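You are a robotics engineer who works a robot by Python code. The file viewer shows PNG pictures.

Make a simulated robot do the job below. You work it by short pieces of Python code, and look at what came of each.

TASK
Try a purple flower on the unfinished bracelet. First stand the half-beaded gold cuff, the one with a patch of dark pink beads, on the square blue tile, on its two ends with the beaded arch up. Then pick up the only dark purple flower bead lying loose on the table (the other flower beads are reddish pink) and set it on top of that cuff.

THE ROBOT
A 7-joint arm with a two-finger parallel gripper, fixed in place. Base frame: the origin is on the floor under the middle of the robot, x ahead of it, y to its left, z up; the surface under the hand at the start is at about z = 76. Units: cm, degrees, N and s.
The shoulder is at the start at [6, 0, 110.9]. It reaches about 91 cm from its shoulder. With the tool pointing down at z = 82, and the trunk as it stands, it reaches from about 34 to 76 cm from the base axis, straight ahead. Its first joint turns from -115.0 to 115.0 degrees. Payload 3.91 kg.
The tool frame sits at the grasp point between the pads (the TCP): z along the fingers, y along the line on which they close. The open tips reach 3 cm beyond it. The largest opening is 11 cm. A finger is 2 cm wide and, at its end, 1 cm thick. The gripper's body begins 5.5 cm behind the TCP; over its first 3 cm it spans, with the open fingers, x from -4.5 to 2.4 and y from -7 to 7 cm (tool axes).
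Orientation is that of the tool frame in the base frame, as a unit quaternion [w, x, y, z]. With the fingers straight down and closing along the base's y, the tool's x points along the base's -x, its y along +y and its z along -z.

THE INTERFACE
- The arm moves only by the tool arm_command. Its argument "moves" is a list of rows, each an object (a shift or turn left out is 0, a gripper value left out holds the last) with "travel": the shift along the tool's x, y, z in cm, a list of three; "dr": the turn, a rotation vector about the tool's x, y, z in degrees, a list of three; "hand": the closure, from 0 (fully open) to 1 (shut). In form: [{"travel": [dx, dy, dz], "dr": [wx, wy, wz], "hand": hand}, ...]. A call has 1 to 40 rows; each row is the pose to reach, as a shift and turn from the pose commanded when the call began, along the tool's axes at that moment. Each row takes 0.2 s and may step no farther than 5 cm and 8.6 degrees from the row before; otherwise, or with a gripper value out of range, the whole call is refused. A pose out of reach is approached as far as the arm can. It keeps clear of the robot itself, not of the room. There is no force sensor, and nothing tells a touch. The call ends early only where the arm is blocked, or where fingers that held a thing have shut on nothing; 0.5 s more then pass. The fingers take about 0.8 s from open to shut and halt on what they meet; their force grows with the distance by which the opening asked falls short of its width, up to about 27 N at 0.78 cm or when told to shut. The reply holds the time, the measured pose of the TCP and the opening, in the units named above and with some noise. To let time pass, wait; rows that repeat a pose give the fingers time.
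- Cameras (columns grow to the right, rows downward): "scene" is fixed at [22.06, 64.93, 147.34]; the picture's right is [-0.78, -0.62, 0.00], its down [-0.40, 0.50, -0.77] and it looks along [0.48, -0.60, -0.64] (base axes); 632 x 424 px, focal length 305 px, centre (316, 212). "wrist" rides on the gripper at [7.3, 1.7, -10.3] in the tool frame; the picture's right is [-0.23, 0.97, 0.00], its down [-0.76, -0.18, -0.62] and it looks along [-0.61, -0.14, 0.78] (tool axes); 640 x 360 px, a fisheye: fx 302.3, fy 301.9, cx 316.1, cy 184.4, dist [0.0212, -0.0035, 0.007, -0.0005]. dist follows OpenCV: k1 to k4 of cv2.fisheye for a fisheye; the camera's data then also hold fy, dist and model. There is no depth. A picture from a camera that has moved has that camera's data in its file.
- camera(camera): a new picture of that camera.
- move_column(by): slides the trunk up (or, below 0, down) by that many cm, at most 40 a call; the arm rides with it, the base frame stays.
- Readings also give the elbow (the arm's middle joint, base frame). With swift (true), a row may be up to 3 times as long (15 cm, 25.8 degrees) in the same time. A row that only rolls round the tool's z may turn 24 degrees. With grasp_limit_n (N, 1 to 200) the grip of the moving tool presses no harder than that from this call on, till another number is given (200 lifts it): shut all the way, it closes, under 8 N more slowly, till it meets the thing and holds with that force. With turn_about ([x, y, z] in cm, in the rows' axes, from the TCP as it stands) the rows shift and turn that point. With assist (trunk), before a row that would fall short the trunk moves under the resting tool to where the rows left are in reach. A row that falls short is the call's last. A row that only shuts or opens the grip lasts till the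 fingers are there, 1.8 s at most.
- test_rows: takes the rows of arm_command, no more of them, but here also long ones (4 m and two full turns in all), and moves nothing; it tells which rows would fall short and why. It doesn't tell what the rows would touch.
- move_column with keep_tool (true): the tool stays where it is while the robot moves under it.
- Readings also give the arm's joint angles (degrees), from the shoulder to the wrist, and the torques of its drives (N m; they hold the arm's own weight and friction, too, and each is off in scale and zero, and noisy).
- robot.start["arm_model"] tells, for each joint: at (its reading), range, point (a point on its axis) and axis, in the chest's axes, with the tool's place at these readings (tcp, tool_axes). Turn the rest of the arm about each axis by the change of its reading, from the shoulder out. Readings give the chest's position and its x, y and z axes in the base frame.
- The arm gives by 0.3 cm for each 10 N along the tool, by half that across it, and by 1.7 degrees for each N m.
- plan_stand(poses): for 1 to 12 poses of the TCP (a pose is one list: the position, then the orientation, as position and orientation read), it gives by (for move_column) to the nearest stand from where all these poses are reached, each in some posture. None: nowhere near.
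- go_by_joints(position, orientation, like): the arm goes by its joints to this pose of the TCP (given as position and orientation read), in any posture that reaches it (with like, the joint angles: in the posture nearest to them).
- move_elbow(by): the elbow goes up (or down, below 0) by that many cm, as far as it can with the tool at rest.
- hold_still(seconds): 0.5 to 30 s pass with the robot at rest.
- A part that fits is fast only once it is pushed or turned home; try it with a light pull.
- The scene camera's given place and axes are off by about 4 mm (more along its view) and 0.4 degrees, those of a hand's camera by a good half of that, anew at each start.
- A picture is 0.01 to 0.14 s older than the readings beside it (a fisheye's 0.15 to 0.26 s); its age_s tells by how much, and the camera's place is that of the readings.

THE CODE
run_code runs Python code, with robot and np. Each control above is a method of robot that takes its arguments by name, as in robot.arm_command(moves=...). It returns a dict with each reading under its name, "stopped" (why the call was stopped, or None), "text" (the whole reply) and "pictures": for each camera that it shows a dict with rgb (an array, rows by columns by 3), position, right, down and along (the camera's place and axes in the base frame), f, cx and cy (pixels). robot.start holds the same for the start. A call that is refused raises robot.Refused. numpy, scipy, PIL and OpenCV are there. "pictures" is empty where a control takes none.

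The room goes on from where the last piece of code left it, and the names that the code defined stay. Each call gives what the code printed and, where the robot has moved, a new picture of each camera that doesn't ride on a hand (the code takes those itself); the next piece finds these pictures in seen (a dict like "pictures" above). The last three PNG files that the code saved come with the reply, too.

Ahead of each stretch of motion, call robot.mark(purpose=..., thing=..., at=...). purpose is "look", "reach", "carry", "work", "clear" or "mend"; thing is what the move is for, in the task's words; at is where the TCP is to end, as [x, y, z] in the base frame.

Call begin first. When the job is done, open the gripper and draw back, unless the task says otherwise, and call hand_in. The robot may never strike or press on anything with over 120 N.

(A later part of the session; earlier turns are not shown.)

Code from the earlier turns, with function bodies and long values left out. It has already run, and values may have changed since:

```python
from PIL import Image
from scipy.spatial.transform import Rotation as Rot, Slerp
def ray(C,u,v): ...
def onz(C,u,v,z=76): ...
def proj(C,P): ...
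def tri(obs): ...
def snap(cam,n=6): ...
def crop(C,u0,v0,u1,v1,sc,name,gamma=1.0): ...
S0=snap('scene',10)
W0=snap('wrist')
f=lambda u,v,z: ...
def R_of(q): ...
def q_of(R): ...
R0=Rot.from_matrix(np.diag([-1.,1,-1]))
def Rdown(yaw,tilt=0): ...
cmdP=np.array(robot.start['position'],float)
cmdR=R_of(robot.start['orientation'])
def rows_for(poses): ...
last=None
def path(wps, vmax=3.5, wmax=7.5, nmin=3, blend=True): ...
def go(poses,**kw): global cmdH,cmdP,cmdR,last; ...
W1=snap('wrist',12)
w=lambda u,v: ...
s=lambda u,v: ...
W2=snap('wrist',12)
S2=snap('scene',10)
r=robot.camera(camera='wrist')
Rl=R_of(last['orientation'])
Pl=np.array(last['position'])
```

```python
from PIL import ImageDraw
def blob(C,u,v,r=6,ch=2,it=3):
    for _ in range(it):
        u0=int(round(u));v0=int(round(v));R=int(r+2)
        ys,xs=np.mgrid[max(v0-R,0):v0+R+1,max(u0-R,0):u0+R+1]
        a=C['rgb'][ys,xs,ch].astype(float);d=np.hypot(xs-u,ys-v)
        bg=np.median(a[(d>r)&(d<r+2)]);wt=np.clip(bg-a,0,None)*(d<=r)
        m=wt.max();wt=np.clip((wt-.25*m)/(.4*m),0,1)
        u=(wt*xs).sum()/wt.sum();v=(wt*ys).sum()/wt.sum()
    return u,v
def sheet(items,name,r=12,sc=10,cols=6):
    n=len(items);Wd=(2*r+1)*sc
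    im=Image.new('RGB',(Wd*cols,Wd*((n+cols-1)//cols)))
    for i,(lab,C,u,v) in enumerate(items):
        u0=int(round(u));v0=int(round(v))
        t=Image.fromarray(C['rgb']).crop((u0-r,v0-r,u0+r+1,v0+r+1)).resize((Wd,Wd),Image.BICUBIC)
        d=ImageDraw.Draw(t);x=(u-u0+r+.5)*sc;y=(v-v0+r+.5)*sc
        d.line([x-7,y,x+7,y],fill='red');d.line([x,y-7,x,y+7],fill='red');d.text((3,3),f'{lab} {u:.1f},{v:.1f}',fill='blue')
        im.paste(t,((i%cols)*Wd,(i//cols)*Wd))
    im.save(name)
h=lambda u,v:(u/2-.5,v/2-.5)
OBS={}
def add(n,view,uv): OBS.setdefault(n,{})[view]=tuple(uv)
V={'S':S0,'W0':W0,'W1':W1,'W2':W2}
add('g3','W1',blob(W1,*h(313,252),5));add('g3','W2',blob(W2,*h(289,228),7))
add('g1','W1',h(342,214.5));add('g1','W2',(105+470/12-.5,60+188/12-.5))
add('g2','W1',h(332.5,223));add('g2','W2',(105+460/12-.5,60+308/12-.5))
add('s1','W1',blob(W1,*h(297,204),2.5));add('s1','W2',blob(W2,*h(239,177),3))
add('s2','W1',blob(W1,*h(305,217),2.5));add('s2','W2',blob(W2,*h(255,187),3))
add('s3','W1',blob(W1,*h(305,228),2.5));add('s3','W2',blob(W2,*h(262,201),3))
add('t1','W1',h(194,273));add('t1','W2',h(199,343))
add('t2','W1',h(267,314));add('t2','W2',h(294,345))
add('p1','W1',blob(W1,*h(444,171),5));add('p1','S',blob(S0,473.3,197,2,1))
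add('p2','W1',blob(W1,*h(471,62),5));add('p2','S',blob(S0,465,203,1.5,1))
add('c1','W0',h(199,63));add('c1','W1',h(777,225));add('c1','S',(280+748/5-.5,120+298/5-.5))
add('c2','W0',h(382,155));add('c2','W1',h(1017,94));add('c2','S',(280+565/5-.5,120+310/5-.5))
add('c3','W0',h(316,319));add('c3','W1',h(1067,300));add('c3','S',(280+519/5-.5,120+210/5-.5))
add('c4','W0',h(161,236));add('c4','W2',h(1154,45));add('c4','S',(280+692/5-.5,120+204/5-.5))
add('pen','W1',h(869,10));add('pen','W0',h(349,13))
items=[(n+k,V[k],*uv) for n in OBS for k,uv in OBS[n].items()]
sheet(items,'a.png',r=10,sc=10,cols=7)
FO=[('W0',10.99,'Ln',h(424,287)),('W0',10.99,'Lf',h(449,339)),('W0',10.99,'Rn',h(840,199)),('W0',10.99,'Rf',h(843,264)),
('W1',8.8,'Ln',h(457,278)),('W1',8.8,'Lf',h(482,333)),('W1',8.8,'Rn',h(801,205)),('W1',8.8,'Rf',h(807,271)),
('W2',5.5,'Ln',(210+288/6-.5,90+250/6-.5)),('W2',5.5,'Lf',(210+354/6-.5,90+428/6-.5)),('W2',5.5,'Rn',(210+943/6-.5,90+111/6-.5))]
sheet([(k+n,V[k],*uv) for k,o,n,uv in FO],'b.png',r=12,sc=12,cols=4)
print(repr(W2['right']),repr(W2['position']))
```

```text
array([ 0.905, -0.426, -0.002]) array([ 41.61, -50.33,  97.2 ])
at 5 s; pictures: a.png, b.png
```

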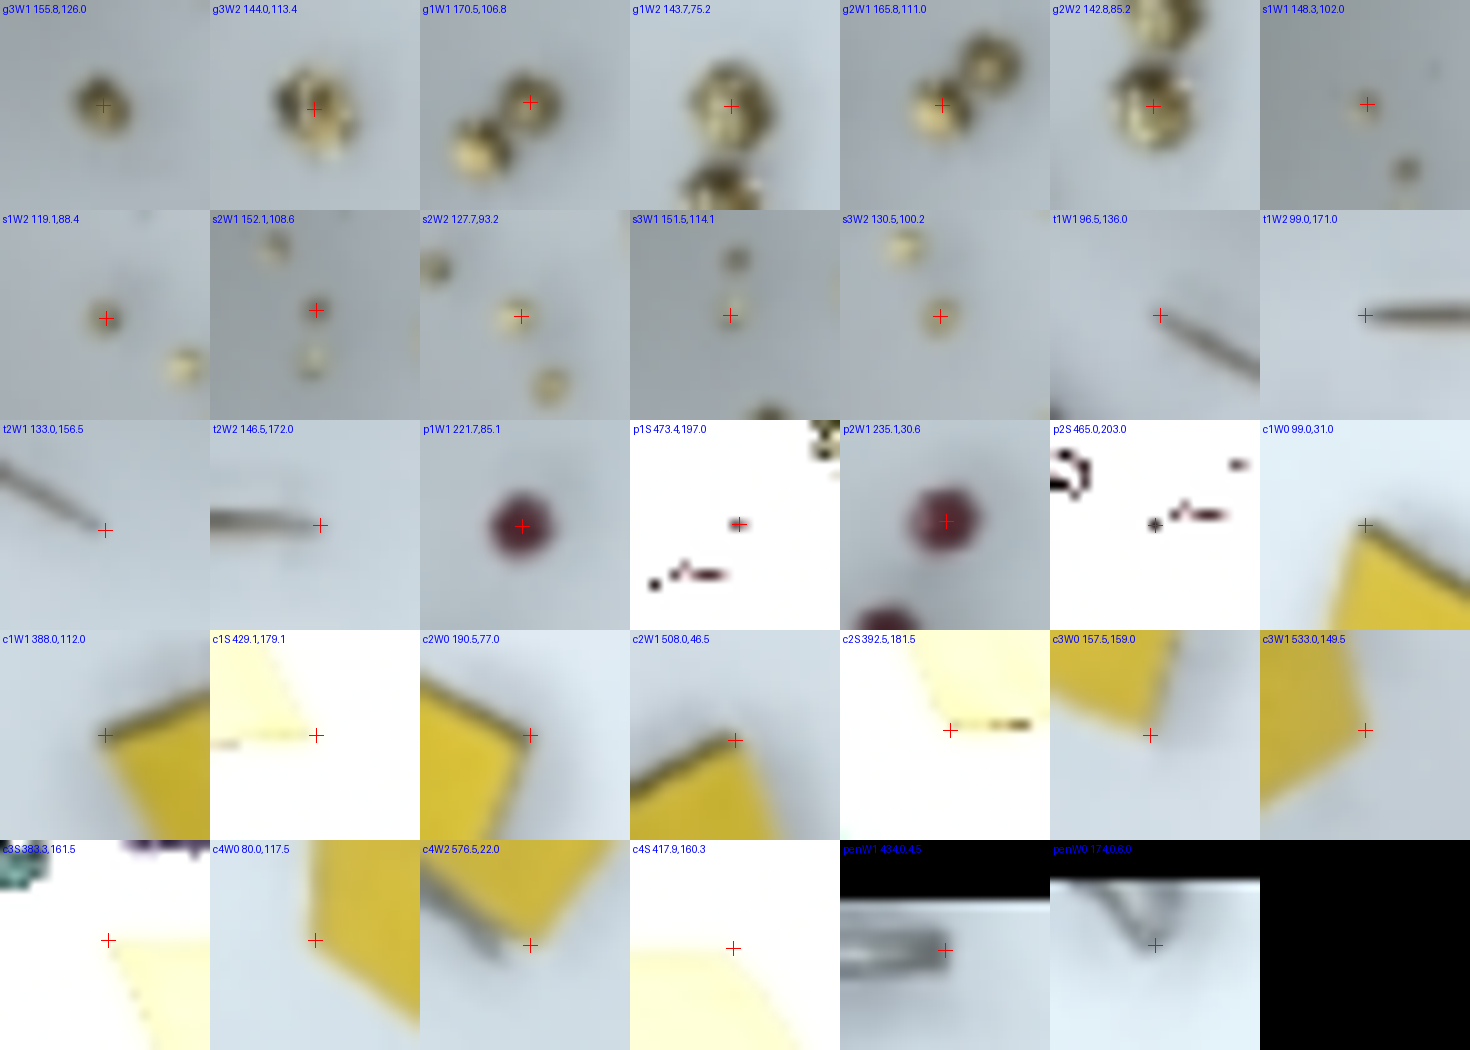

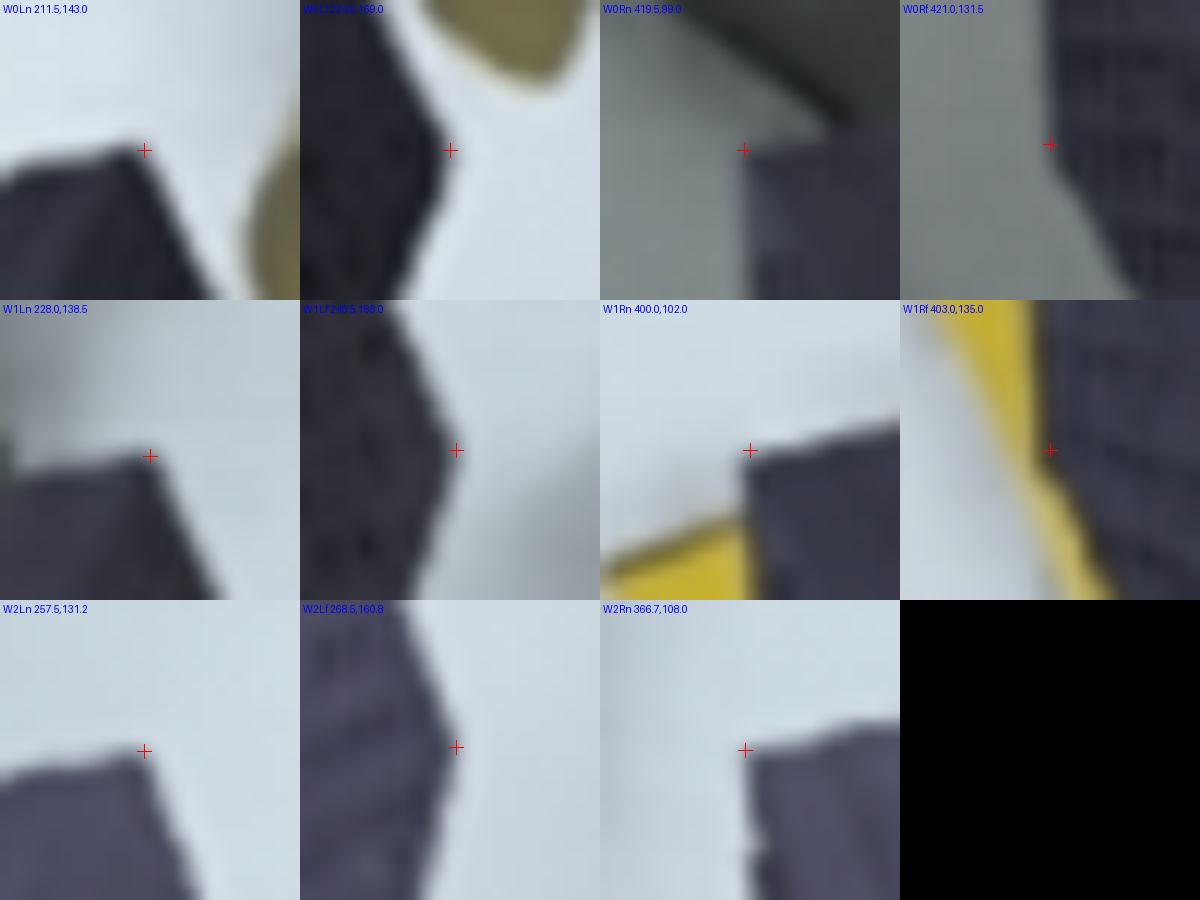

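```python
from scipy.optimize import least_squares
OBS['g1']['W1']=(170.3,107.1);OBS['g2']['W1']=(165.6,111.4);OBS['s2']['W2']=(127.2,93.1);OBS['s1']['W2']=(119.0,88.3);OBS['s1']['W1']=(148.0,102.3);OBS['s3']['W1']=(151.7,113.8);OBS['g3']['W2']=(144.2,113.6)
OBS['t2']['W1']=(132.8,156.1);OBS['c3']['W1']=(533.7,149.6)
FO=[('W0',11,'Ln',(211.3,142.4)),('W0',11,'Lf',(224.5,169.3)),('W0',11,'Rn',(419.3,99.3)),('W0',11,'Rf',(421,132.5)),
('W1',8.8,'Ln',(228.1,138.2)),('W1',8.8,'Lf',(240.7,166.2)),('W1',8.8,'Rn',(399.3,102.8)),('W1',8.8,'Rf',(402.2,136)),
('W2',5.5,'Ln',(257.5,131.2)),('W2',5.5,'Lf',(268.5,160.8)),('W2',5.5,'Rn',(366.7,108.0))]
Rc=lambda C:Rot.from_matrix(np.c_[C['right'],C['down'],C['along']])
Rm=R_of(robot.start['orientation']).inv()*Rc(W0); pm=np.array([7.3,1.7,-10.3])
print(Rm.as_matrix().T)
def toolpose(C):
    R=Rc(C)*Rm.inv();return C['position']-R.apply(pm),R
for k in('W0','W1','W2'):
    P,R=toolpose(V[k]);print(k,P,(R*R0.inv()).as_euler('ZYX',degrees=True))
def mk(C,P,R):
    D=dict(C);M=R.as_matrix();D['position']=P;D['right'],D['down'],D['along']=M.T;return D
HT={'g1':.3,'g2':.3,'g3':.3,'s1':.12,'s2':.12,'s3':.12,'t1':.1,'t2':.1,'p1':.2,'p2':.2,'c1':.1,'c2':.1,'c3':.15,'c4':.15,'pen':.45}
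def bundle(verbose=True):
    global CV,PT,ZT,CT,FW,FZ,XB
    names=list(OBS);wv=[k for k in V if k[0]=='W']
    def unpack(x):
        cams={k:mk(V[k],V[k]['position']+x[6:9],Rc(V[k])*Rot.from_rotvec(x[9:12],degrees=True)) for k in V if k[0]=='S'}
        ct=mk(W0,pm+x[:3],Rm*Rot.from_rotvec(x[3:6],degrees=True))
        for i,k in enumerate(wv):
            P,R=toolpose(V[k]);e=x[15+6*i:21+6*i];P=P+e[:3];R=R*Rot.from_rotvec(e[3:],degrees=True)
            cams[k]=mk(V[k],P+R.apply(ct['position']),R*Rc(ct));cams[k]['tP']=P;cams[k]['tR']=R
        pts=dict(zip(names,x[15+6*len(wv):].reshape(-1,3)))
        return cams,ct,pts
    def res(x,pr=False):
        cams,ct,pts=unpack(x);r=[x[:3]/.25,x[3:6]/.3,x[6:9]/.5,x[9:12]/.4,[(x[12]-76)/1,(x[13]-1)/.1,(x[14]-3)/.05]]
        for i in range(len(wv)): r+= [x[15+6*i:18+6*i]/.05,x[18+6*i:21+6*i]/.1]
        for n in names:
            for k,uv in OBS[n].items():
                e=proj(cams[k],pts[n])[0]-uv;r.append(e/(.6 if k[0]=='S' else .35))
                if pr and np.abs(e).max()>.6: print(n,k,e)
            if n in HT: r.append([(pts[n][2]-x[12]-HT[n])/.07])
        for k,o,n,uv in FO:
            e=proj(ct,[x[13]*(1 if n[1]=='n' else -1),o/2*(1 if n[0]=='R' else -1),x[14]])[0]-uv;r.append(e/.7)
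            if pr: print(k,n,e)
        return np.concatenate(r)
    x0=np.r_[np.zeros(12),76,1,3,np.zeros(6*len(wv)),np.concatenate([tri([(V[k],*uv) for k,uv in OBS[n].items()])[0] for n in names])]
    s=least_squares(res,x0,loss='soft_l1',f_scale=2);x=s.x;XB=x
    sd=np.sqrt(np.diag(np.linalg.inv(s.jac.T@s.jac)))
    CV,CT,PT=unpack(x);ZT,FW,FZ=x[12:15]
    print('cost',s.cost,'mount',x[:6],'+-',sd[:6],'scene',x[6:12],'table,fw,fz',x[12:15],sd[12:15])
    if verbose:
        res(x,True);print(x[15:15+6*len(wv)].reshape(-1,6))
        for n in names: print(n,PT[n])
bundle()
```

```text
[[-0.228  0.974 -0.   ]
 [-0.761 -0.178 -0.624]
 [-0.607 -0.142  0.782]]
W0 [ 62.083 -19.595 102.86 ] [0.115 0.    0.   ]
W1 [ 42.029 -43.004  95.1  ] [-69.908   0.277   0.148]
W2 [ 38.433 -57.04   86.849] [-102.074    0.41    -0.017]
cost 39.05838238750543 mount [ 0.014  0.    -0.148  0.136  0.297 -0.282] +- [0.053 0.043 0.066 0.19  0.145 0.102] scene [-0.072  0.081 -0.005 -0.199 -0.103 -0.139] table,fw,fz [75.45   0.942  3.004] [0.148 0.014 0.049]
c2 W0 [-0.336  0.893]
c2 W1 [-0.26  -0.611]
c4 S [-0.738 -0.087]
W0 Ln [-0.954 -0.194]
W0 Lf [-0.953  0.732]
W0 Rn [0.849 0.288]
W0 Rf [ 0.689 -0.134]
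W1 Ln [ 0.564 -0.549]
W1 Lf [0.462 0.107]
W1 Rn [-0.557  0.188]
W1 Rf [-0.62  -0.234]
W2 Ln [ 0.443 -0.49 ]
W2 Lf [ 0.61 -0.25]
W2 Rn [-0.868  0.637]
[[-0.005 -0.034  0.014  0.023 -0.031  0.111]
 [ 0.077  0.108 -0.041 -0.016  0.077 -0.584]
 [-0.066 -0.047  0.026 -0.009 -0.024  0.027]]
g3 [ 24.257 -52.557  75.688]
g1 [ 26.559 -49.867  75.736]
g2 [ 25.885 -50.49   75.698]
s1 [ 23.582 -49.441  75.606]
s2 [ 24.02  -50.231  75.606]
s3 [ 23.87 -50.91  75.61]
t1 [ 14.422 -54.614  75.6  ]
t2 [ 19.793 -57.445  75.508]
p1 [ 32.739 -46.899  75.646]
p2 [ 34.012 -40.977  75.649]
c1 [ 50.885 -47.766  75.54 ]
c2 [ 62.427 -36.996  75.548]
c3 [ 73.164 -48.647  75.583]
c4 [ 61.56  -59.245  75.657]
pen [ 52.559 -35.308  75.883]
at 5 s; pictures: none, as the robot has not moved
```

```python
import inspect
FO=[(k,{11:10.9,8.8:8.86,5.5:5.56}.get(o,o),n,uv) for k,o,n,uv in FO]
SP=[.07,.2]
def bundle(verbose=True):
    global CV,PT,ZT,CT,FW,FZ,XB
    names=list(OBS);wv=[k for k in V if k[0]=='W']
    TP={k:toolpose(V[k]) for k in wv}
    def unpack(x):
        cams={k:mk(V[k],V[k]['position']+x[6:9],Rc(V[k])*Rot.from_rotvec(x[9:12],degrees=True)) for k in V if k[0]=='S'}
        ct=mk(W0,pm+x[:3],Rm*Rot.from_rotvec(x[3:6],degrees=True))
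        for i,k in enumerate(wv):
            P,R=TP[k];e=x[15+6*i:21+6*i];P=P+e[:3];R=R*Rot.from_rotvec(e[3:],degrees=True)
            cams[k]=mk(V[k],P+R.apply(ct['position']),R*Rc(ct));cams[k]['tP']=P;cams[k]['tR']=R
        pts=dict(zip(names,x[15+6*len(wv):].reshape(-1,3)))
        return cams,ct,pts
    def res(x,pr=False):
        cams,ct,pts=unpack(x);r=[x[:3]/.25,x[3:6]/.3,x[6:9]/.5,x[9:12]/.4,[(x[12]-76)/.5,(x[13]-1)/.1,(x[14]-3)/.05]]
        for i in range(len(wv)): r+= [x[15+6*i:18+6*i]/SP[0],x[18+6*i:21+6*i]/SP[1]]
        for n in names:
            for k,uv in OBS[n].items():
                e=proj(cams[k],pts[n])[0]-uv;r.append(e/(.6 if k[0]=='S' else .35))
                if pr and np.abs(e).max()>.6: print(n,k,e)
            if n in HT: r.append([(pts[n][2]-x[12]-HT[n])/.07])
        for k,o,n,uv in FO:
            e=proj(ct,[x[13]*(1 if n[1]=='n' else -1),o/2*(1 if n[0]=='R' else -1),x[14]])[0]-uv;r.append(e/.5)
            if pr and np.abs(e).max()>.6: print(k,n,e)
        return np.concatenate(r)
    x0=np.r_[np.zeros(12),76,1,3,np.zeros(6*len(wv)),np.concatenate([tri([(V[k],*uv) for k,uv in OBS[n].items()])[0] for n in names])]
    s=least_squares(res,x0,loss='soft_l1',f_scale=2);x=s.x;XB=x
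    sd=np.sqrt(np.diag(np.linalg.inv(s.jac.T@s.jac)))
    CV,CT,PT=unpack(x);ZT,FW,FZ=x[12:15]
    print('cost',s.cost,'mount',x[:6],'+-',sd[:6],'scene',x[6:12],'table,fw,fz',x[12:15],sd[12:15])
    if verbose:
        res(x,True);print(wv);print(x[15:15+6*len(wv)].reshape(-1,6))
        for n in names: print(n,PT[n])
a=lambda u,v:(230+u/12-.5,145+v/12-.5)
b=lambda u,v:(280+u/10-.5,55+v/10-.5)
add('pkL','W1',a(357,668));add('pkL','W2',b(365,686))
add('pkR','W1',a(475,690));add('pkR','W2',b(535,650))
add('gold1','W1',a(392,728));add('gold1','W2',b(466,738))
add('chf','W1',a(150,598));add('chf','W2',b(232,922))
bundle()
C=CV['W2']
for p in [(215,250),(240,480),(275,680),(365,1000),(565,160),(625,480),(655,700),(698,950)]:
    print(p,[C['tR'].inv().apply(onz(C,*b(*p),z)-C['tP']) for z in (77,79,80)])
print(C['tP'])
```

```text
cost 28.03067051519391 mount [ 0.008  0.007 -0.142  0.131  0.244 -0.232] +- [0.053 0.046 0.06  0.208 0.161 0.097] scene [-0.032  0.004 -0.036 -0.193 -0.083 -0.154] table,fw,fz [75.55   0.941  3.001] [0.15  0.01  0.049]
c2 W0 [-0.267  0.695]
gold1 W1 [ 0.649 -0.094]
W0 Lf [-0.11   0.628]
['W0', 'W1', 'W2']
[[-0.005 -0.043  0.019  0.018 -0.05   0.188]
 [ 0.106  0.108 -0.033  0.     0.15  -0.795]
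 [-0.096 -0.046  0.023 -0.067 -0.023 -0.002]]
g3 [ 24.336 -52.539  75.789]
g1 [ 26.619 -49.863  75.827]
g2 [ 25.949 -50.483  75.791]
s1 [ 23.657 -49.438  75.7  ]
s2 [ 24.095 -50.225  75.702]
s3 [ 23.947 -50.901  75.708]
t1 [ 14.566 -54.583  75.712]
t2 [ 19.909 -57.398  75.62 ]
p1 [ 32.783 -46.875  75.743]
p2 [ 34.037 -40.968  75.746]
c1 [ 50.858 -47.679  75.647]
c2 [ 62.353 -36.941  75.65 ]
c3 [ 73.036 -48.527  75.705]
c4 [ 61.463 -59.232  75.739]
pen [ 52.527 -35.267  75.965]
pkL [ 37.998 -57.934  80.586]
pkR [ 39.035 -58.225  80.404]
gold1 [ 38.433 -58.442  80.77 ]
chf [ 35.039 -61.685  75.655]
(215, 250) [array([ 0.875, -0.81 ,  9.876]), array([ 1.507, -0.563,  7.881]), array([ 1.822, -0.439,  6.883])]
(240, 480) [array([-0.871, -1.063,  9.864]), array([-0.068, -0.791,  7.87 ]), array([ 0.334, -0.655,  6.873])]
(275, 680) [array([-2.506, -1.201,  9.853]), array([-1.542, -0.915,  7.86 ]), array([-1.06 , -0.772,  6.863])]
(365, 1000) [array([-5.428, -1.178,  9.834]), array([-4.177, -0.895,  7.842]), array([-3.552, -0.753,  6.847])]
(565, 160) [array([0.989, 1.688, 9.879]), array([1.61 , 1.69 , 7.884]), array([1.92 , 1.691, 6.886])]
(625, 480) [array([-1.476,  1.644,  9.863]), array([-0.614,  1.65 ,  7.868]), array([-0.182,  1.653,  6.871])]
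(655, 700) [array([-3.29 ,  1.541,  9.85 ]), array([-2.249,  1.557,  7.857]), array([-1.729,  1.566,  6.861])]
(698, 950) [array([-5.545,  1.495,  9.835]), array([-4.282,  1.516,  7.844]), array([-3.651,  1.526,  6.848])]
[ 38.337 -57.086  86.871]
at 5 s; pictures: none, as the robot has not moved
```

```python
C=CV['W2']
cuffC=C['tP']+C['tR'].apply([-1.8,0.41,6.7]);print(cuffC)
off=cmdP-C['tP'];print(off)
tgt=np.r_[cuffC[:2],81.8]+off
robot.mark(purpose='reach',thing='half-beaded gold cuff',at=[float(x) for x in tgt])
go(path([(tgt,Rdown(-103.3),0.62)],vmax=2))
W3=snap('wrist',12);crop(W3,200,40,440,260,4,'w.png',0.7)
```

```text
[ 38.377 -58.889  80.159]
[0.163 0.086 0.129]
time_s: 6.3
position: [38.4, -58.89, 82.04]
orientation: [-0.001, 0.786, 0.618, 0.003]
opening: 4.28
joint angles: [55.4, 78.6, -17.6, 43.6, 20.2, 60.2, 34.1]
joint torques: [0.91, -26.65, -3.12, -6.28, 0.12, -0.2, 0.12]
elbow: [27.37, -32.47, 115.1]
joints allow a turn about the tool's z of: [150.0, -230.0]
trunk travel left (down, up): [-69.4, 29.6]
chest position: [-0.06, 0.05, 110.77]
chest axes: [[1.0, 0.0002, -0.0001], [-0.0002, 1.0, 0.0001], [0.0001, -0.0001, 1.0]]
err [-0.14  -0.087  0.111] [-0.123  0.341  0.347]
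at 6 s; pictures: scene, w.png
```

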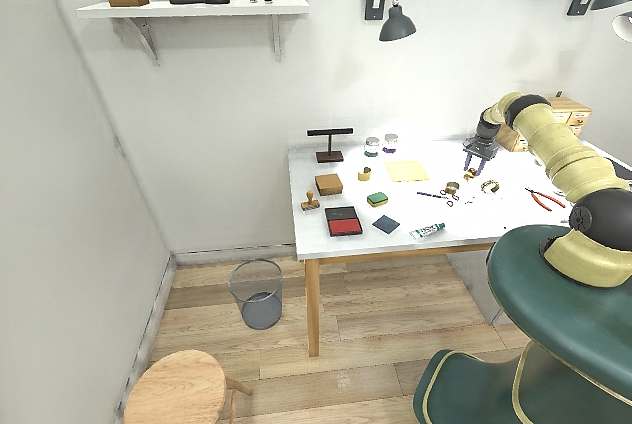

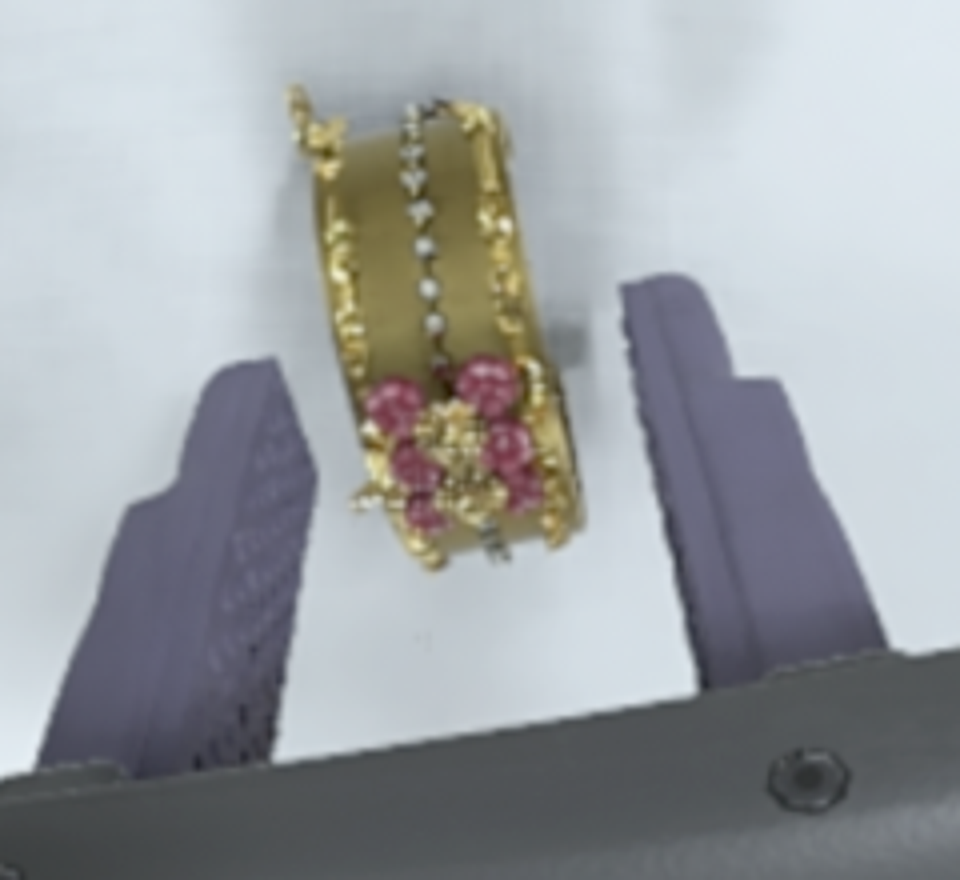

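```python
V['W3']=W3
c=lambda u,v:(200+u/4-.5,40+v/4-.5)
def guess(k):
    P,R=toolpose(V[k]);D=mk(V[k],P+R.apply(CT['position']),R*Rc(CT));D['tP']=P;D['tR']=R;return D
G=guess('W3')
for n,r in [('g1',6.5),('g2',6.5),('g3',8),('s1',4),('s2',4),('s3',4)]:
    add(n,'W3',blob(W3,*proj(G,PT[n])[0],r))
add('pkL','W3',c(395,405));add('pkR','W3',c(488,385));add('gold1','W3',c(450,432));add('chf','W3',c(357,503))
add('pkL2','W3',c(414,466));add('pkL2','W2',b(392,797));add('pkR2','W3',c(507,446));add('pkR2','W2',b(565,765))
add('pkL3','W3',c(427,510));add('pkL3','W2',b(412,892));add('pkR3','W3',c(521,489));add('pkR3','W2',b(583,852))
add('gold2','W3',c(472,492));add('gold2','W2',b(492,868))
for i,(p,q) in enumerate([((434,323),(443,538)),((429,288),(434,472)),((425,246),(426,398)),((420,210),(418,328)),((413,179),(408,272)),((412,155),(400,222))]):
    add(f'r{i}','W3',c(*p));add(f'r{i}','W2',b(*q))
items=[(n,W3,*(OBS[n]['W3'] if 'W3' in OBS[n] else proj(G,PT[n])[0])) for n in OBS if n not in('c1','c2','c3','p1','p2','pen')]
sheet(items,'a.png',r=10,sc=10,cols=7)
bundle()
C=CV['W3']
for n in PT:
    if n[:2] in('pk','go','ch') or n[0]=='r': print(n,C['tR'].inv().apply(PT[n]-C['tP']))
print(C['tP'])
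crop(W3,275,110,355,190,12,'w.png',0.8)
```

```text
cost 49.680624369316746 mount [ 0.016  0.003 -0.138  0.1    0.265 -0.231] +- [0.049 0.045 0.059 0.19  0.158 0.097] scene [-0.03   0.006 -0.034 -0.187 -0.087 -0.157] table,fw,fz [75.547  0.941  3.001] [0.128 0.01  0.049]
g3 W3 [-2.11   0.078]
c2 W0 [-0.268  0.683]
gold1 W1 [ 0.769 -0.251]
W0 Lf [-0.114  0.619]
['W0', 'W1', 'W2', 'W3']
[[-0.005 -0.047  0.022  0.049 -0.046  0.183]
 [ 0.121  0.109 -0.032  0.025  0.111 -0.79 ]
 [-0.069 -0.077  0.03  -0.041 -0.034  0.033]
 [-0.024  0.026 -0.011 -0.074  0.023 -0.058]]
g3 [ 24.288 -52.636  75.633]
g1 [ 26.61  -49.918  75.807]
g2 [ 25.986 -50.492  75.795]
s1 [ 23.678 -49.457  75.739]
s2 [ 24.122 -50.237  75.732]
s3 [ 23.967 -50.922  75.717]
t1 [ 14.573 -54.615  75.713]
t2 [ 19.915 -57.433  75.62 ]
p1 [ 32.799 -46.901  75.741]
p2 [ 34.055 -40.991  75.744]
c1 [ 50.879 -47.704  75.645]
c2 [ 62.371 -36.961  75.648]
c3 [ 73.068 -48.553  75.705]
c4 [ 61.49  -59.28   75.731]
pen [ 52.542 -35.287  75.962]
pkL [ 38.019 -57.971  80.568]
pkR [ 39.048 -58.276  80.403]
gold1 [ 38.458 -58.488  80.73 ]
chf [ 35.068 -61.66   75.778]
pkL2 [ 37.878 -58.703  80.716]
pkR2 [ 38.937 -58.988  80.627]
pkL3 [ 37.623 -59.529  80.4  ]
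pkR3 [ 38.754 -59.782  80.334]
gold2 [ 38.024 -59.966  79.69 ]
r0 [ 38.802 -57.407  80.195]
r1 [ 38.906 -57.066  80.001]
r2 [ 38.995 -56.767  79.507]
r3 [ 39.124 -56.377  79.382]
r4 [ 39.219 -56.02   79.34 ]
r5 [ 39.202 -55.96   78.548]
pkL [ 0.734 -0.609  1.459]
pkR [0.678 0.463 1.625]
gold1 [ 0.336 -0.061  1.295]
chf [-3.575 -2.621  6.217]
pkL2 [-0.009 -0.574  1.306]
pkR2 [-0.039  0.521  1.396]
pkL3 [-0.874 -0.63   1.616]
pkR3 [-0.855  0.53   1.684]
gold2 [-1.209 -0.138  2.324]
r0 [1.464 0.02  1.838]
r1 [1.819 0.04  2.034]
r2 [2.127 0.056 2.53 ]
r3 [2.535 0.091 2.658]
r4 [2.904 0.099 2.702]
r5 [2.953 0.068 3.495]
[ 38.434 -58.837  82.023]
at 6 s; pictures: a.png, w.png
```

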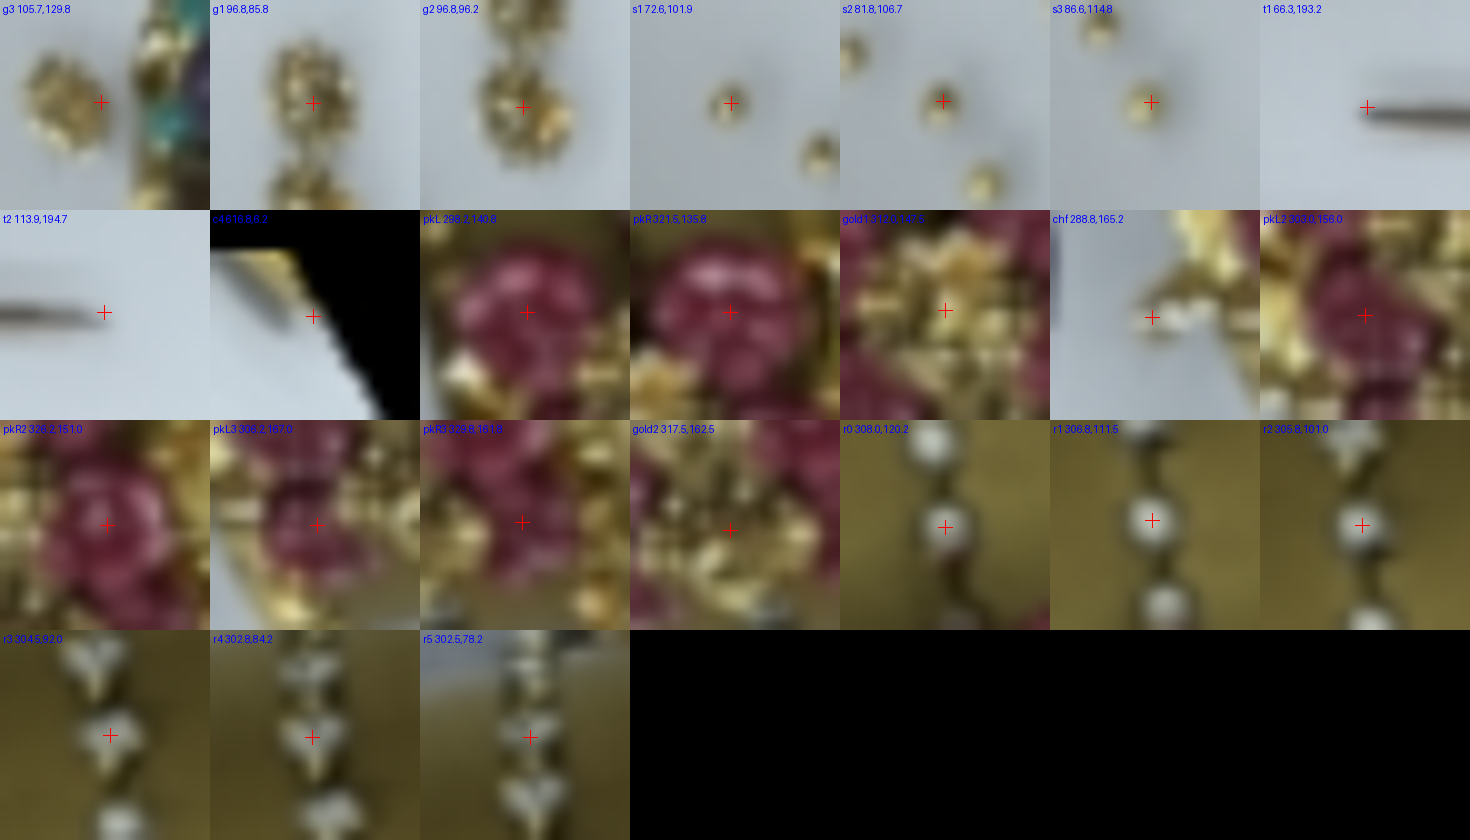

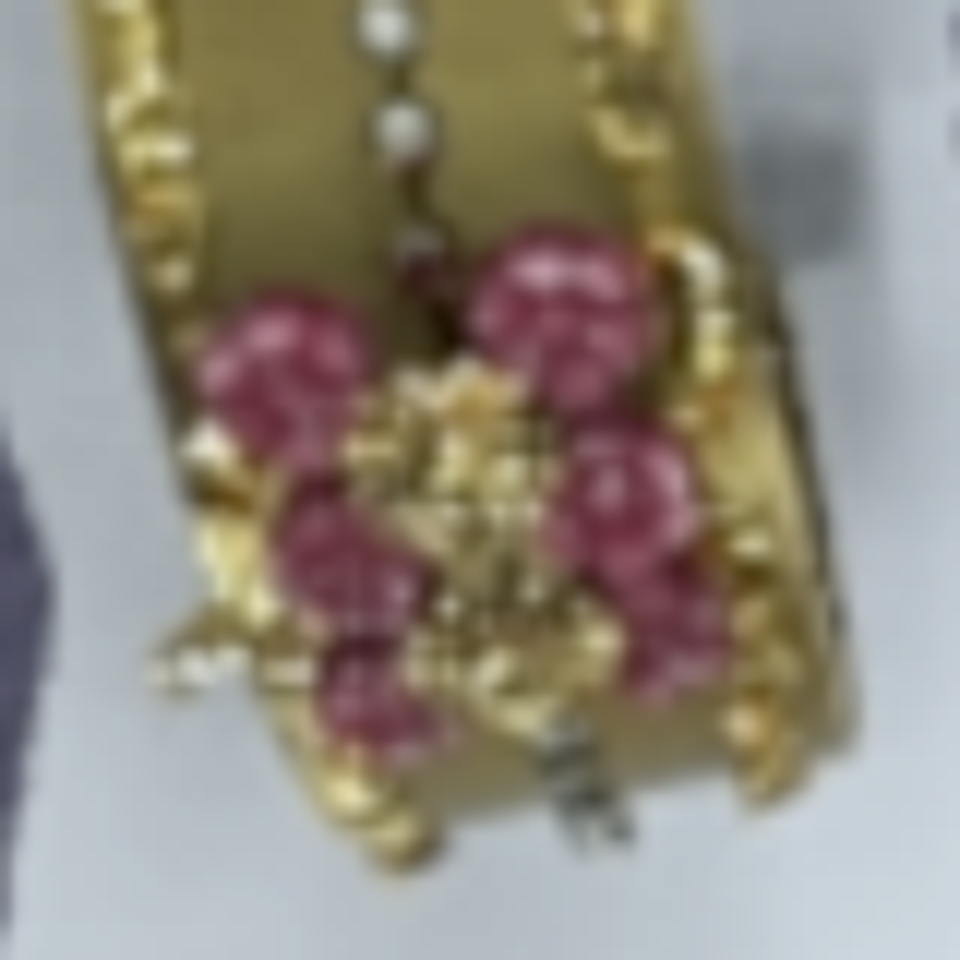

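```python
OBS['g3']['W3']=(102.3,130.0);OBS['s3']['W3']=(86.0,115.2);OBS['s2']['W3']=(81.5,107.1);OBS['s1']['W3']=(72.3,102.1);OBS['g2']['W3']=(97.0,96.6);OBS['g1']['W3']=(96.7,85.1)
add('t1','W3',(66.0,193.9));add('t2','W3',(114.5,195.6))
go([(cmdP,cmdR,1.0)],grasp_limit_n=7.5)
W4=snap('wrist',12);crop(W4,200,40,440,260,4,'w.png',0.7)
print(toolpose(W3)[0],toolpose(W4)[0])
```

```text
time_s: 7.9
position: [38.55, -58.92, 82.01]
orientation: [-0.002, 0.786, 0.618, 0.002]
opening: 2.39
joint angles: [55.4, 78.7, -17.6, 43.3, 20.2, 60.4, 34.2]
joint torques: [0.26, -26.35, -3.11, -5.73, 0.02, -0.14, 0.16]
elbow: [27.39, -32.59, 114.99]
joints allow a turn about the tool's z of: [150.0, -230.0]
trunk travel left (down, up): [-69.4, 29.6]
chest position: [-0.06, 0.06, 110.77]
chest axes: [[1.0, 0.0002, -0.0001], [-0.0002, 1.0, 0.0], [0.0001, 0.0, 1.0]]
err [ 0.01  -0.117  0.081] [0.038 0.322 0.347]
[ 38.458 -58.863  82.034] [ 38.456 -58.853  82.079]
at 8 s; pictures: scene, w.png
```

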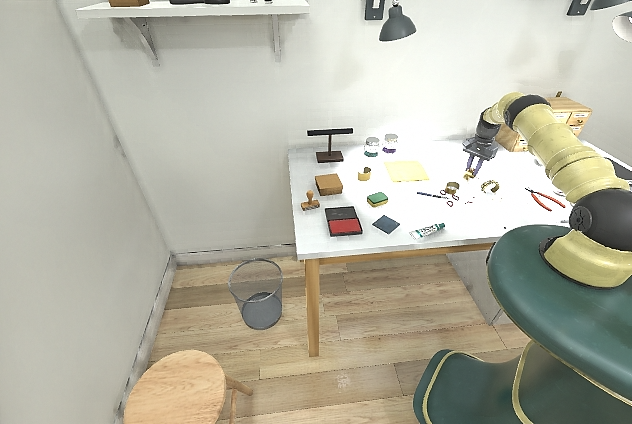

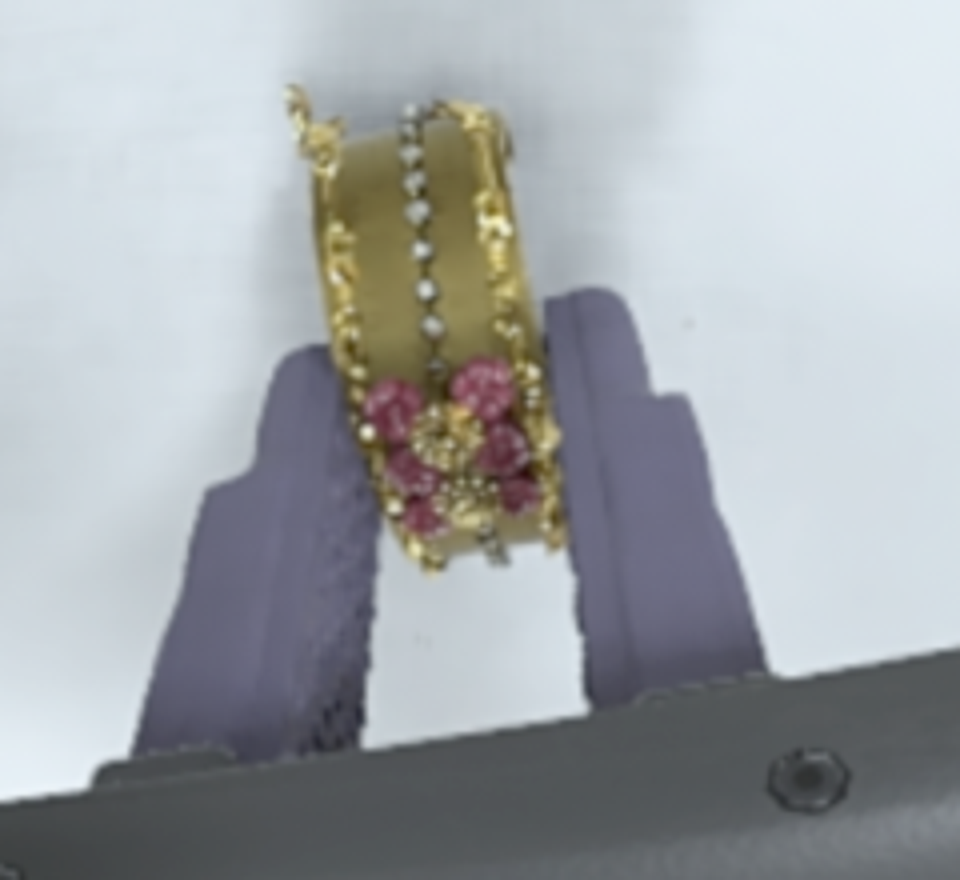

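```python
bundle(False)
crop(S0,366,210,406,240,30,'s.png',1.0)
for (u,v) in [(460,520),(521,475),(601,520),(543,570)]: print(onz(CV['S'],280+u/5-.5,120+v/5-.5,75.8))
print(blob(S0,504.5,227.4,2.5,1),onz(CV['S'],*blob(S0,504.5,227.4,2.5,1),75.75))
```

```text
cost 37.54321319725062 mount [ 0.014  0.001 -0.14   0.111  0.27  -0.229] +- [0.049 0.045 0.059 0.188 0.157 0.097] scene [-0.026 -0.006 -0.037 -0.187 -0.084 -0.163] table,fw,fz [75.568  0.941  3.001] [0.128 0.01  0.049]
[55.788 -8.792 75.8  ]
[ 54.821 -15.735  75.8  ]
[ 48.093 -14.926  75.8  ]
[48.857 -7.927 75.8  ]
(np.float64(504.54266958424506), np.float64(227.4573304157549)) [ 18.948 -35.639  75.75 ]
at 8 s; pictures: s.png
```

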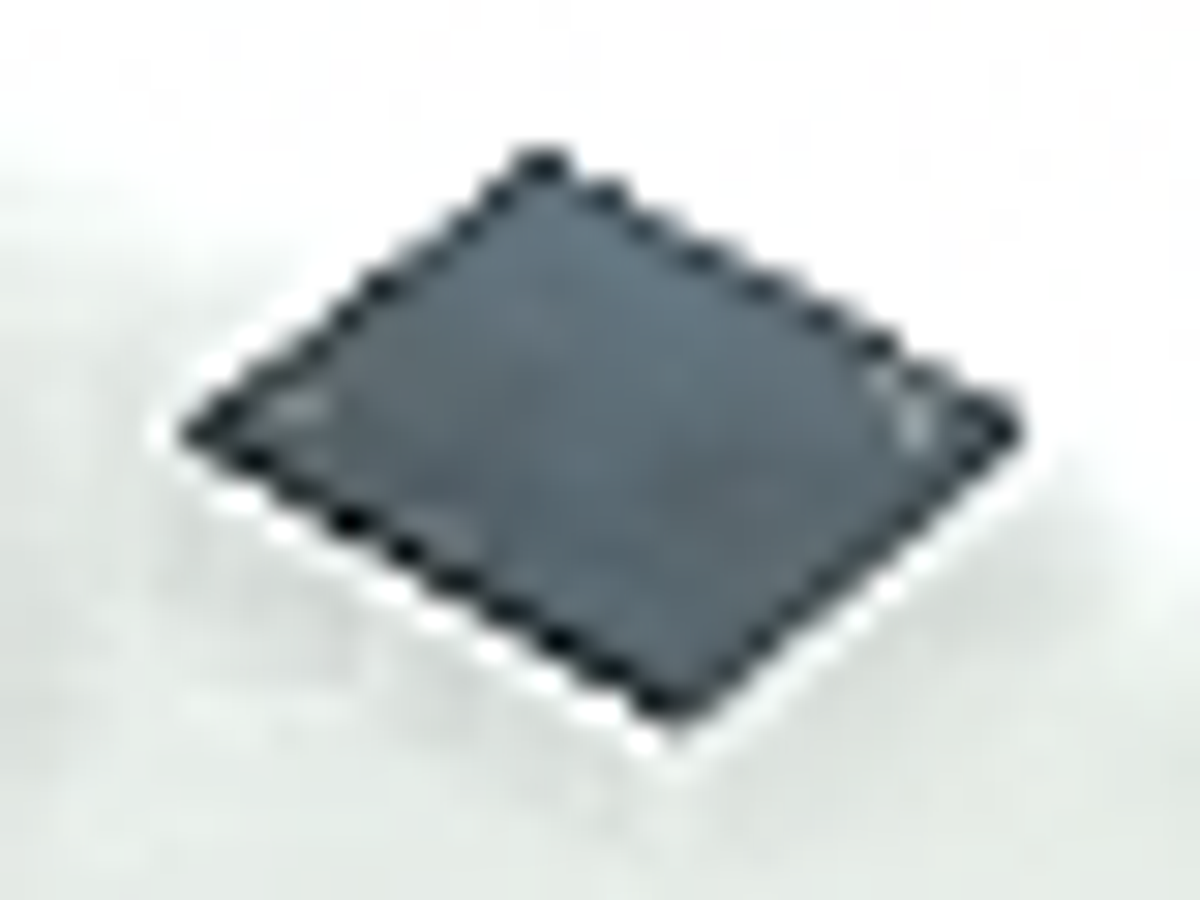

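```python
pp=path([(cmdP+[0,0,5],cmdR),([40.5,-52,90],Rdown(-102)),([50.5,-16.5,89.5],Rdown(-98)),([51.9,-11.8,85.5],Rdown(-97.3))],vmax=3.5)
print(len(pp),robot.test_rows(moves=rows_for(pp))['text'])
robot.mark(purpose='carry',thing='half-beaded gold cuff',at=[51.9,-11.8,82.3])
go(pp)
W5=snap('wrist',12);crop(W5,0,0,640,360,2,'w.png',0.8);crop(W5,220,10,420,210,5,'w2.png',0.7)
S5=snap('scene',10)
```

```text
18 every row is in reach
time_s: 12.1
position: [51.96, -11.91, 85.51]
orientation: [0.0, 0.751, 0.66, 0.001]
opening: 2.4
joint angles: [3.9, 50.4, -14.7, 108.0, 27.4, 25.1, 58.9]
joint torques: [0.5, -20.31, -2.96, -4.12, 0.15, -0.1, 0.2]
elbow: [38.27, -3.13, 132.93]
joints allow a turn about the tool's z of: [150.0, -310.0]
trunk travel left (down, up): [-69.4, 29.6]
chest position: [-0.02, 0.06, 110.77]
chest axes: [[1.0, -0.0007, -0.0003], [0.0007, 1.0, 0.0], [0.0003, 0.0, 1.0]]
err [ 0.06 -0.11  0.01] [-0.076  0.086  0.08 ]
at 12 s; pictures: scene, w.png, w2.png
```

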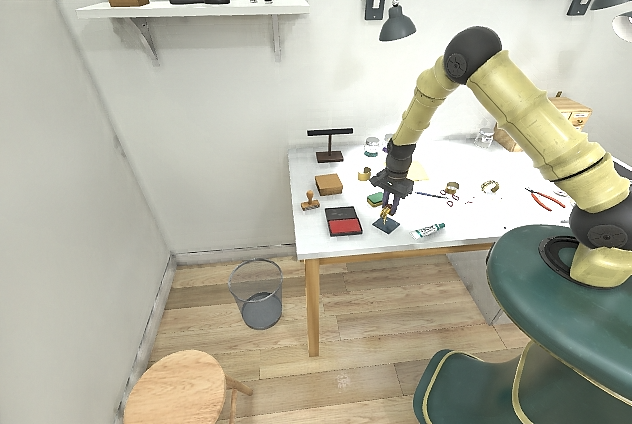

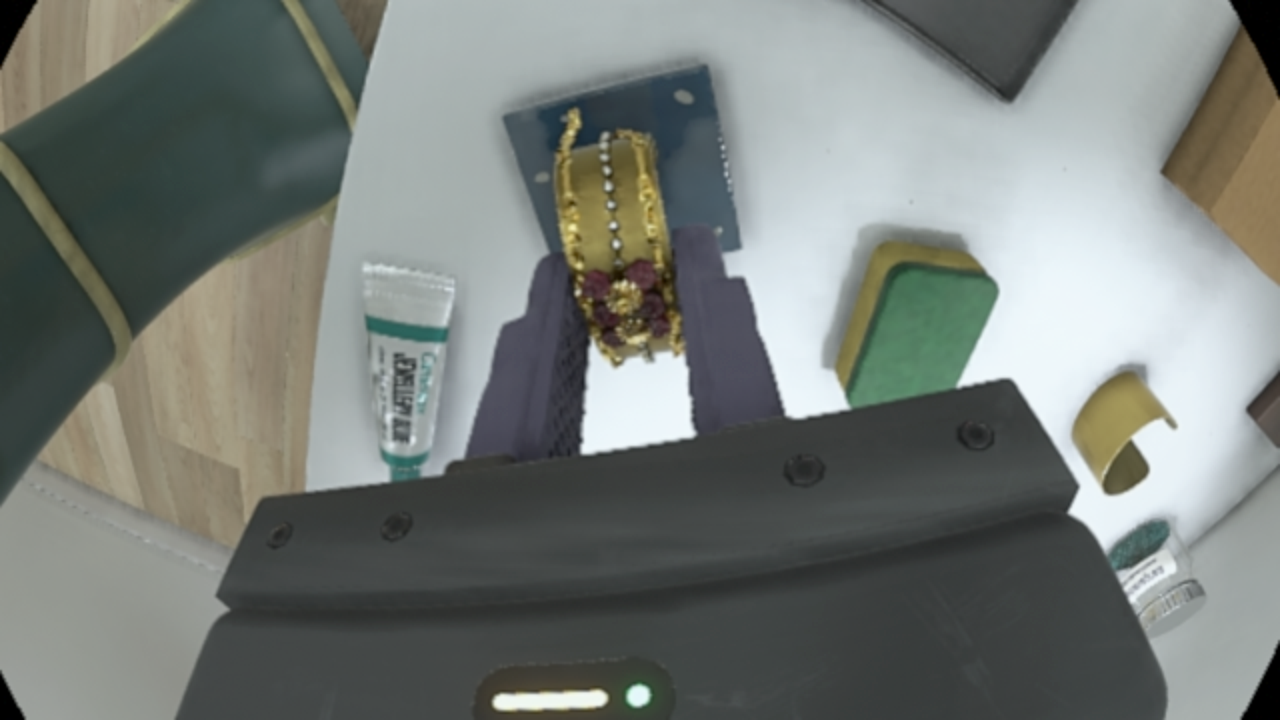

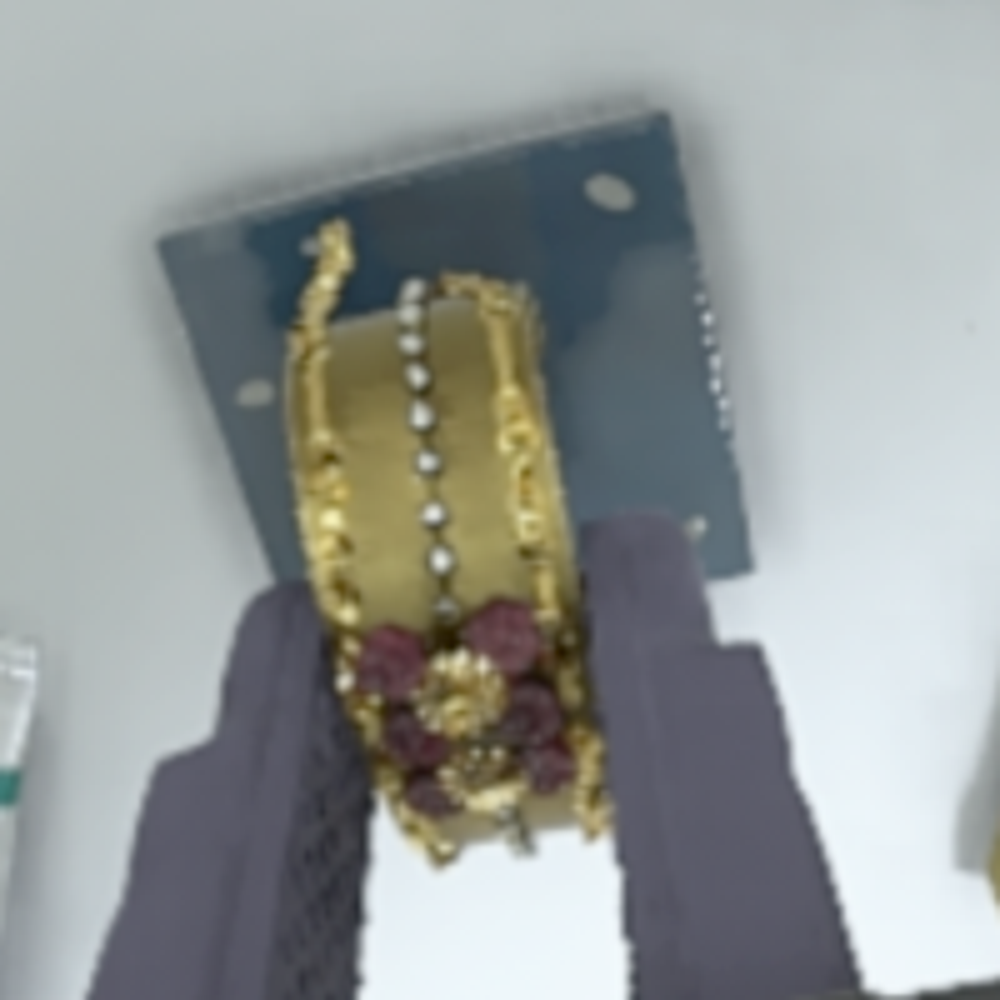

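```python
crop(S5,366,198,406,238,24,'s.png',0.8)
V['W5']=W5
d=lambda u,v:(220+u/5-.5,10+v/5-.5)
e=lambda u,v:(366+u/30-.5,210+v/30-.5)
add('T1','W5',d(156,243));add('T1','S',e(676,725))
add('T2','W5',d(668,108));add('T2','S',e(170,428))
add('T3','W5',d(754,571));add('T3','S',e(540,142))
HT.pop('gold2',None)
sheet([('ink',W5,*h(1011,102)),('ink',W0,*h(753,119)),('box',W5,*h(1161,173)),('box',W0,*h(698,249)),('spk',W5,*h(828,150)),('spk',W5,*h(1037,171)),('spk',W0,*h(735,183)),('spk',W0,*h(690,110))],'a.png',r=14,sc=10,cols=4)
G=guess('W5')
for p in [(828,150),(1037,171),(1011,102),(1161,173)]:
    P=onz(G,*h(*p),ZT);print(P,proj(CV['W0'],P))
for z in(75.6,75.8,76.0):
    T=[onz(G,*OBS[n]['W5'],z) for n in('T1','T2','T3')];print(z,np.linalg.norm(T[0]-T[1]),np.linalg.norm(T[2]-T[1]),(T[0]+T[2])/2)
bundle(False);print([PT[n] for n in('T1','T2','T3')],CV['W5']['tP'])
crop(W5,245,20,375,80,10,'w.png',0.8)
```

```text
[ 58.867 -13.148  75.568] [[363.124   4.829]]
[ 67.495 -16.188  75.568] [[351.204  74.69 ]]
[ 66.441 -13.058  75.568] [[373.802  62.795]]
[ 74.622 -17.764  75.568] [[348.709 124.436]]
75.6 7.087304140597038 7.126278817624462 [ 51.709 -12.107  75.6  ]
75.8 7.017511966579825 7.056102840769476 [ 51.737 -12.036  75.8  ]
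76.0 6.947719792562619 6.98592686391449 [ 51.764 -11.965  76.   ]
cost 38.43209198030374 mount [ 0.006  0.003 -0.145  0.146  0.258 -0.237] +- [0.048 0.044 0.059 0.184 0.157 0.096] scene [-0.181 -0.247 -0.103 -0.217 -0.137 -0.277] table,fw,fz [75.601  0.941  3.001] [0.124 0.01  0.049]
[array([48.654, -8.179, 75.719]), array([55.668, -8.881, 75.66 ]), array([ 54.848, -15.845,  75.829])] [ 51.903 -11.918  85.473]
at 12 s; pictures: s.png, a.png, w.png
```

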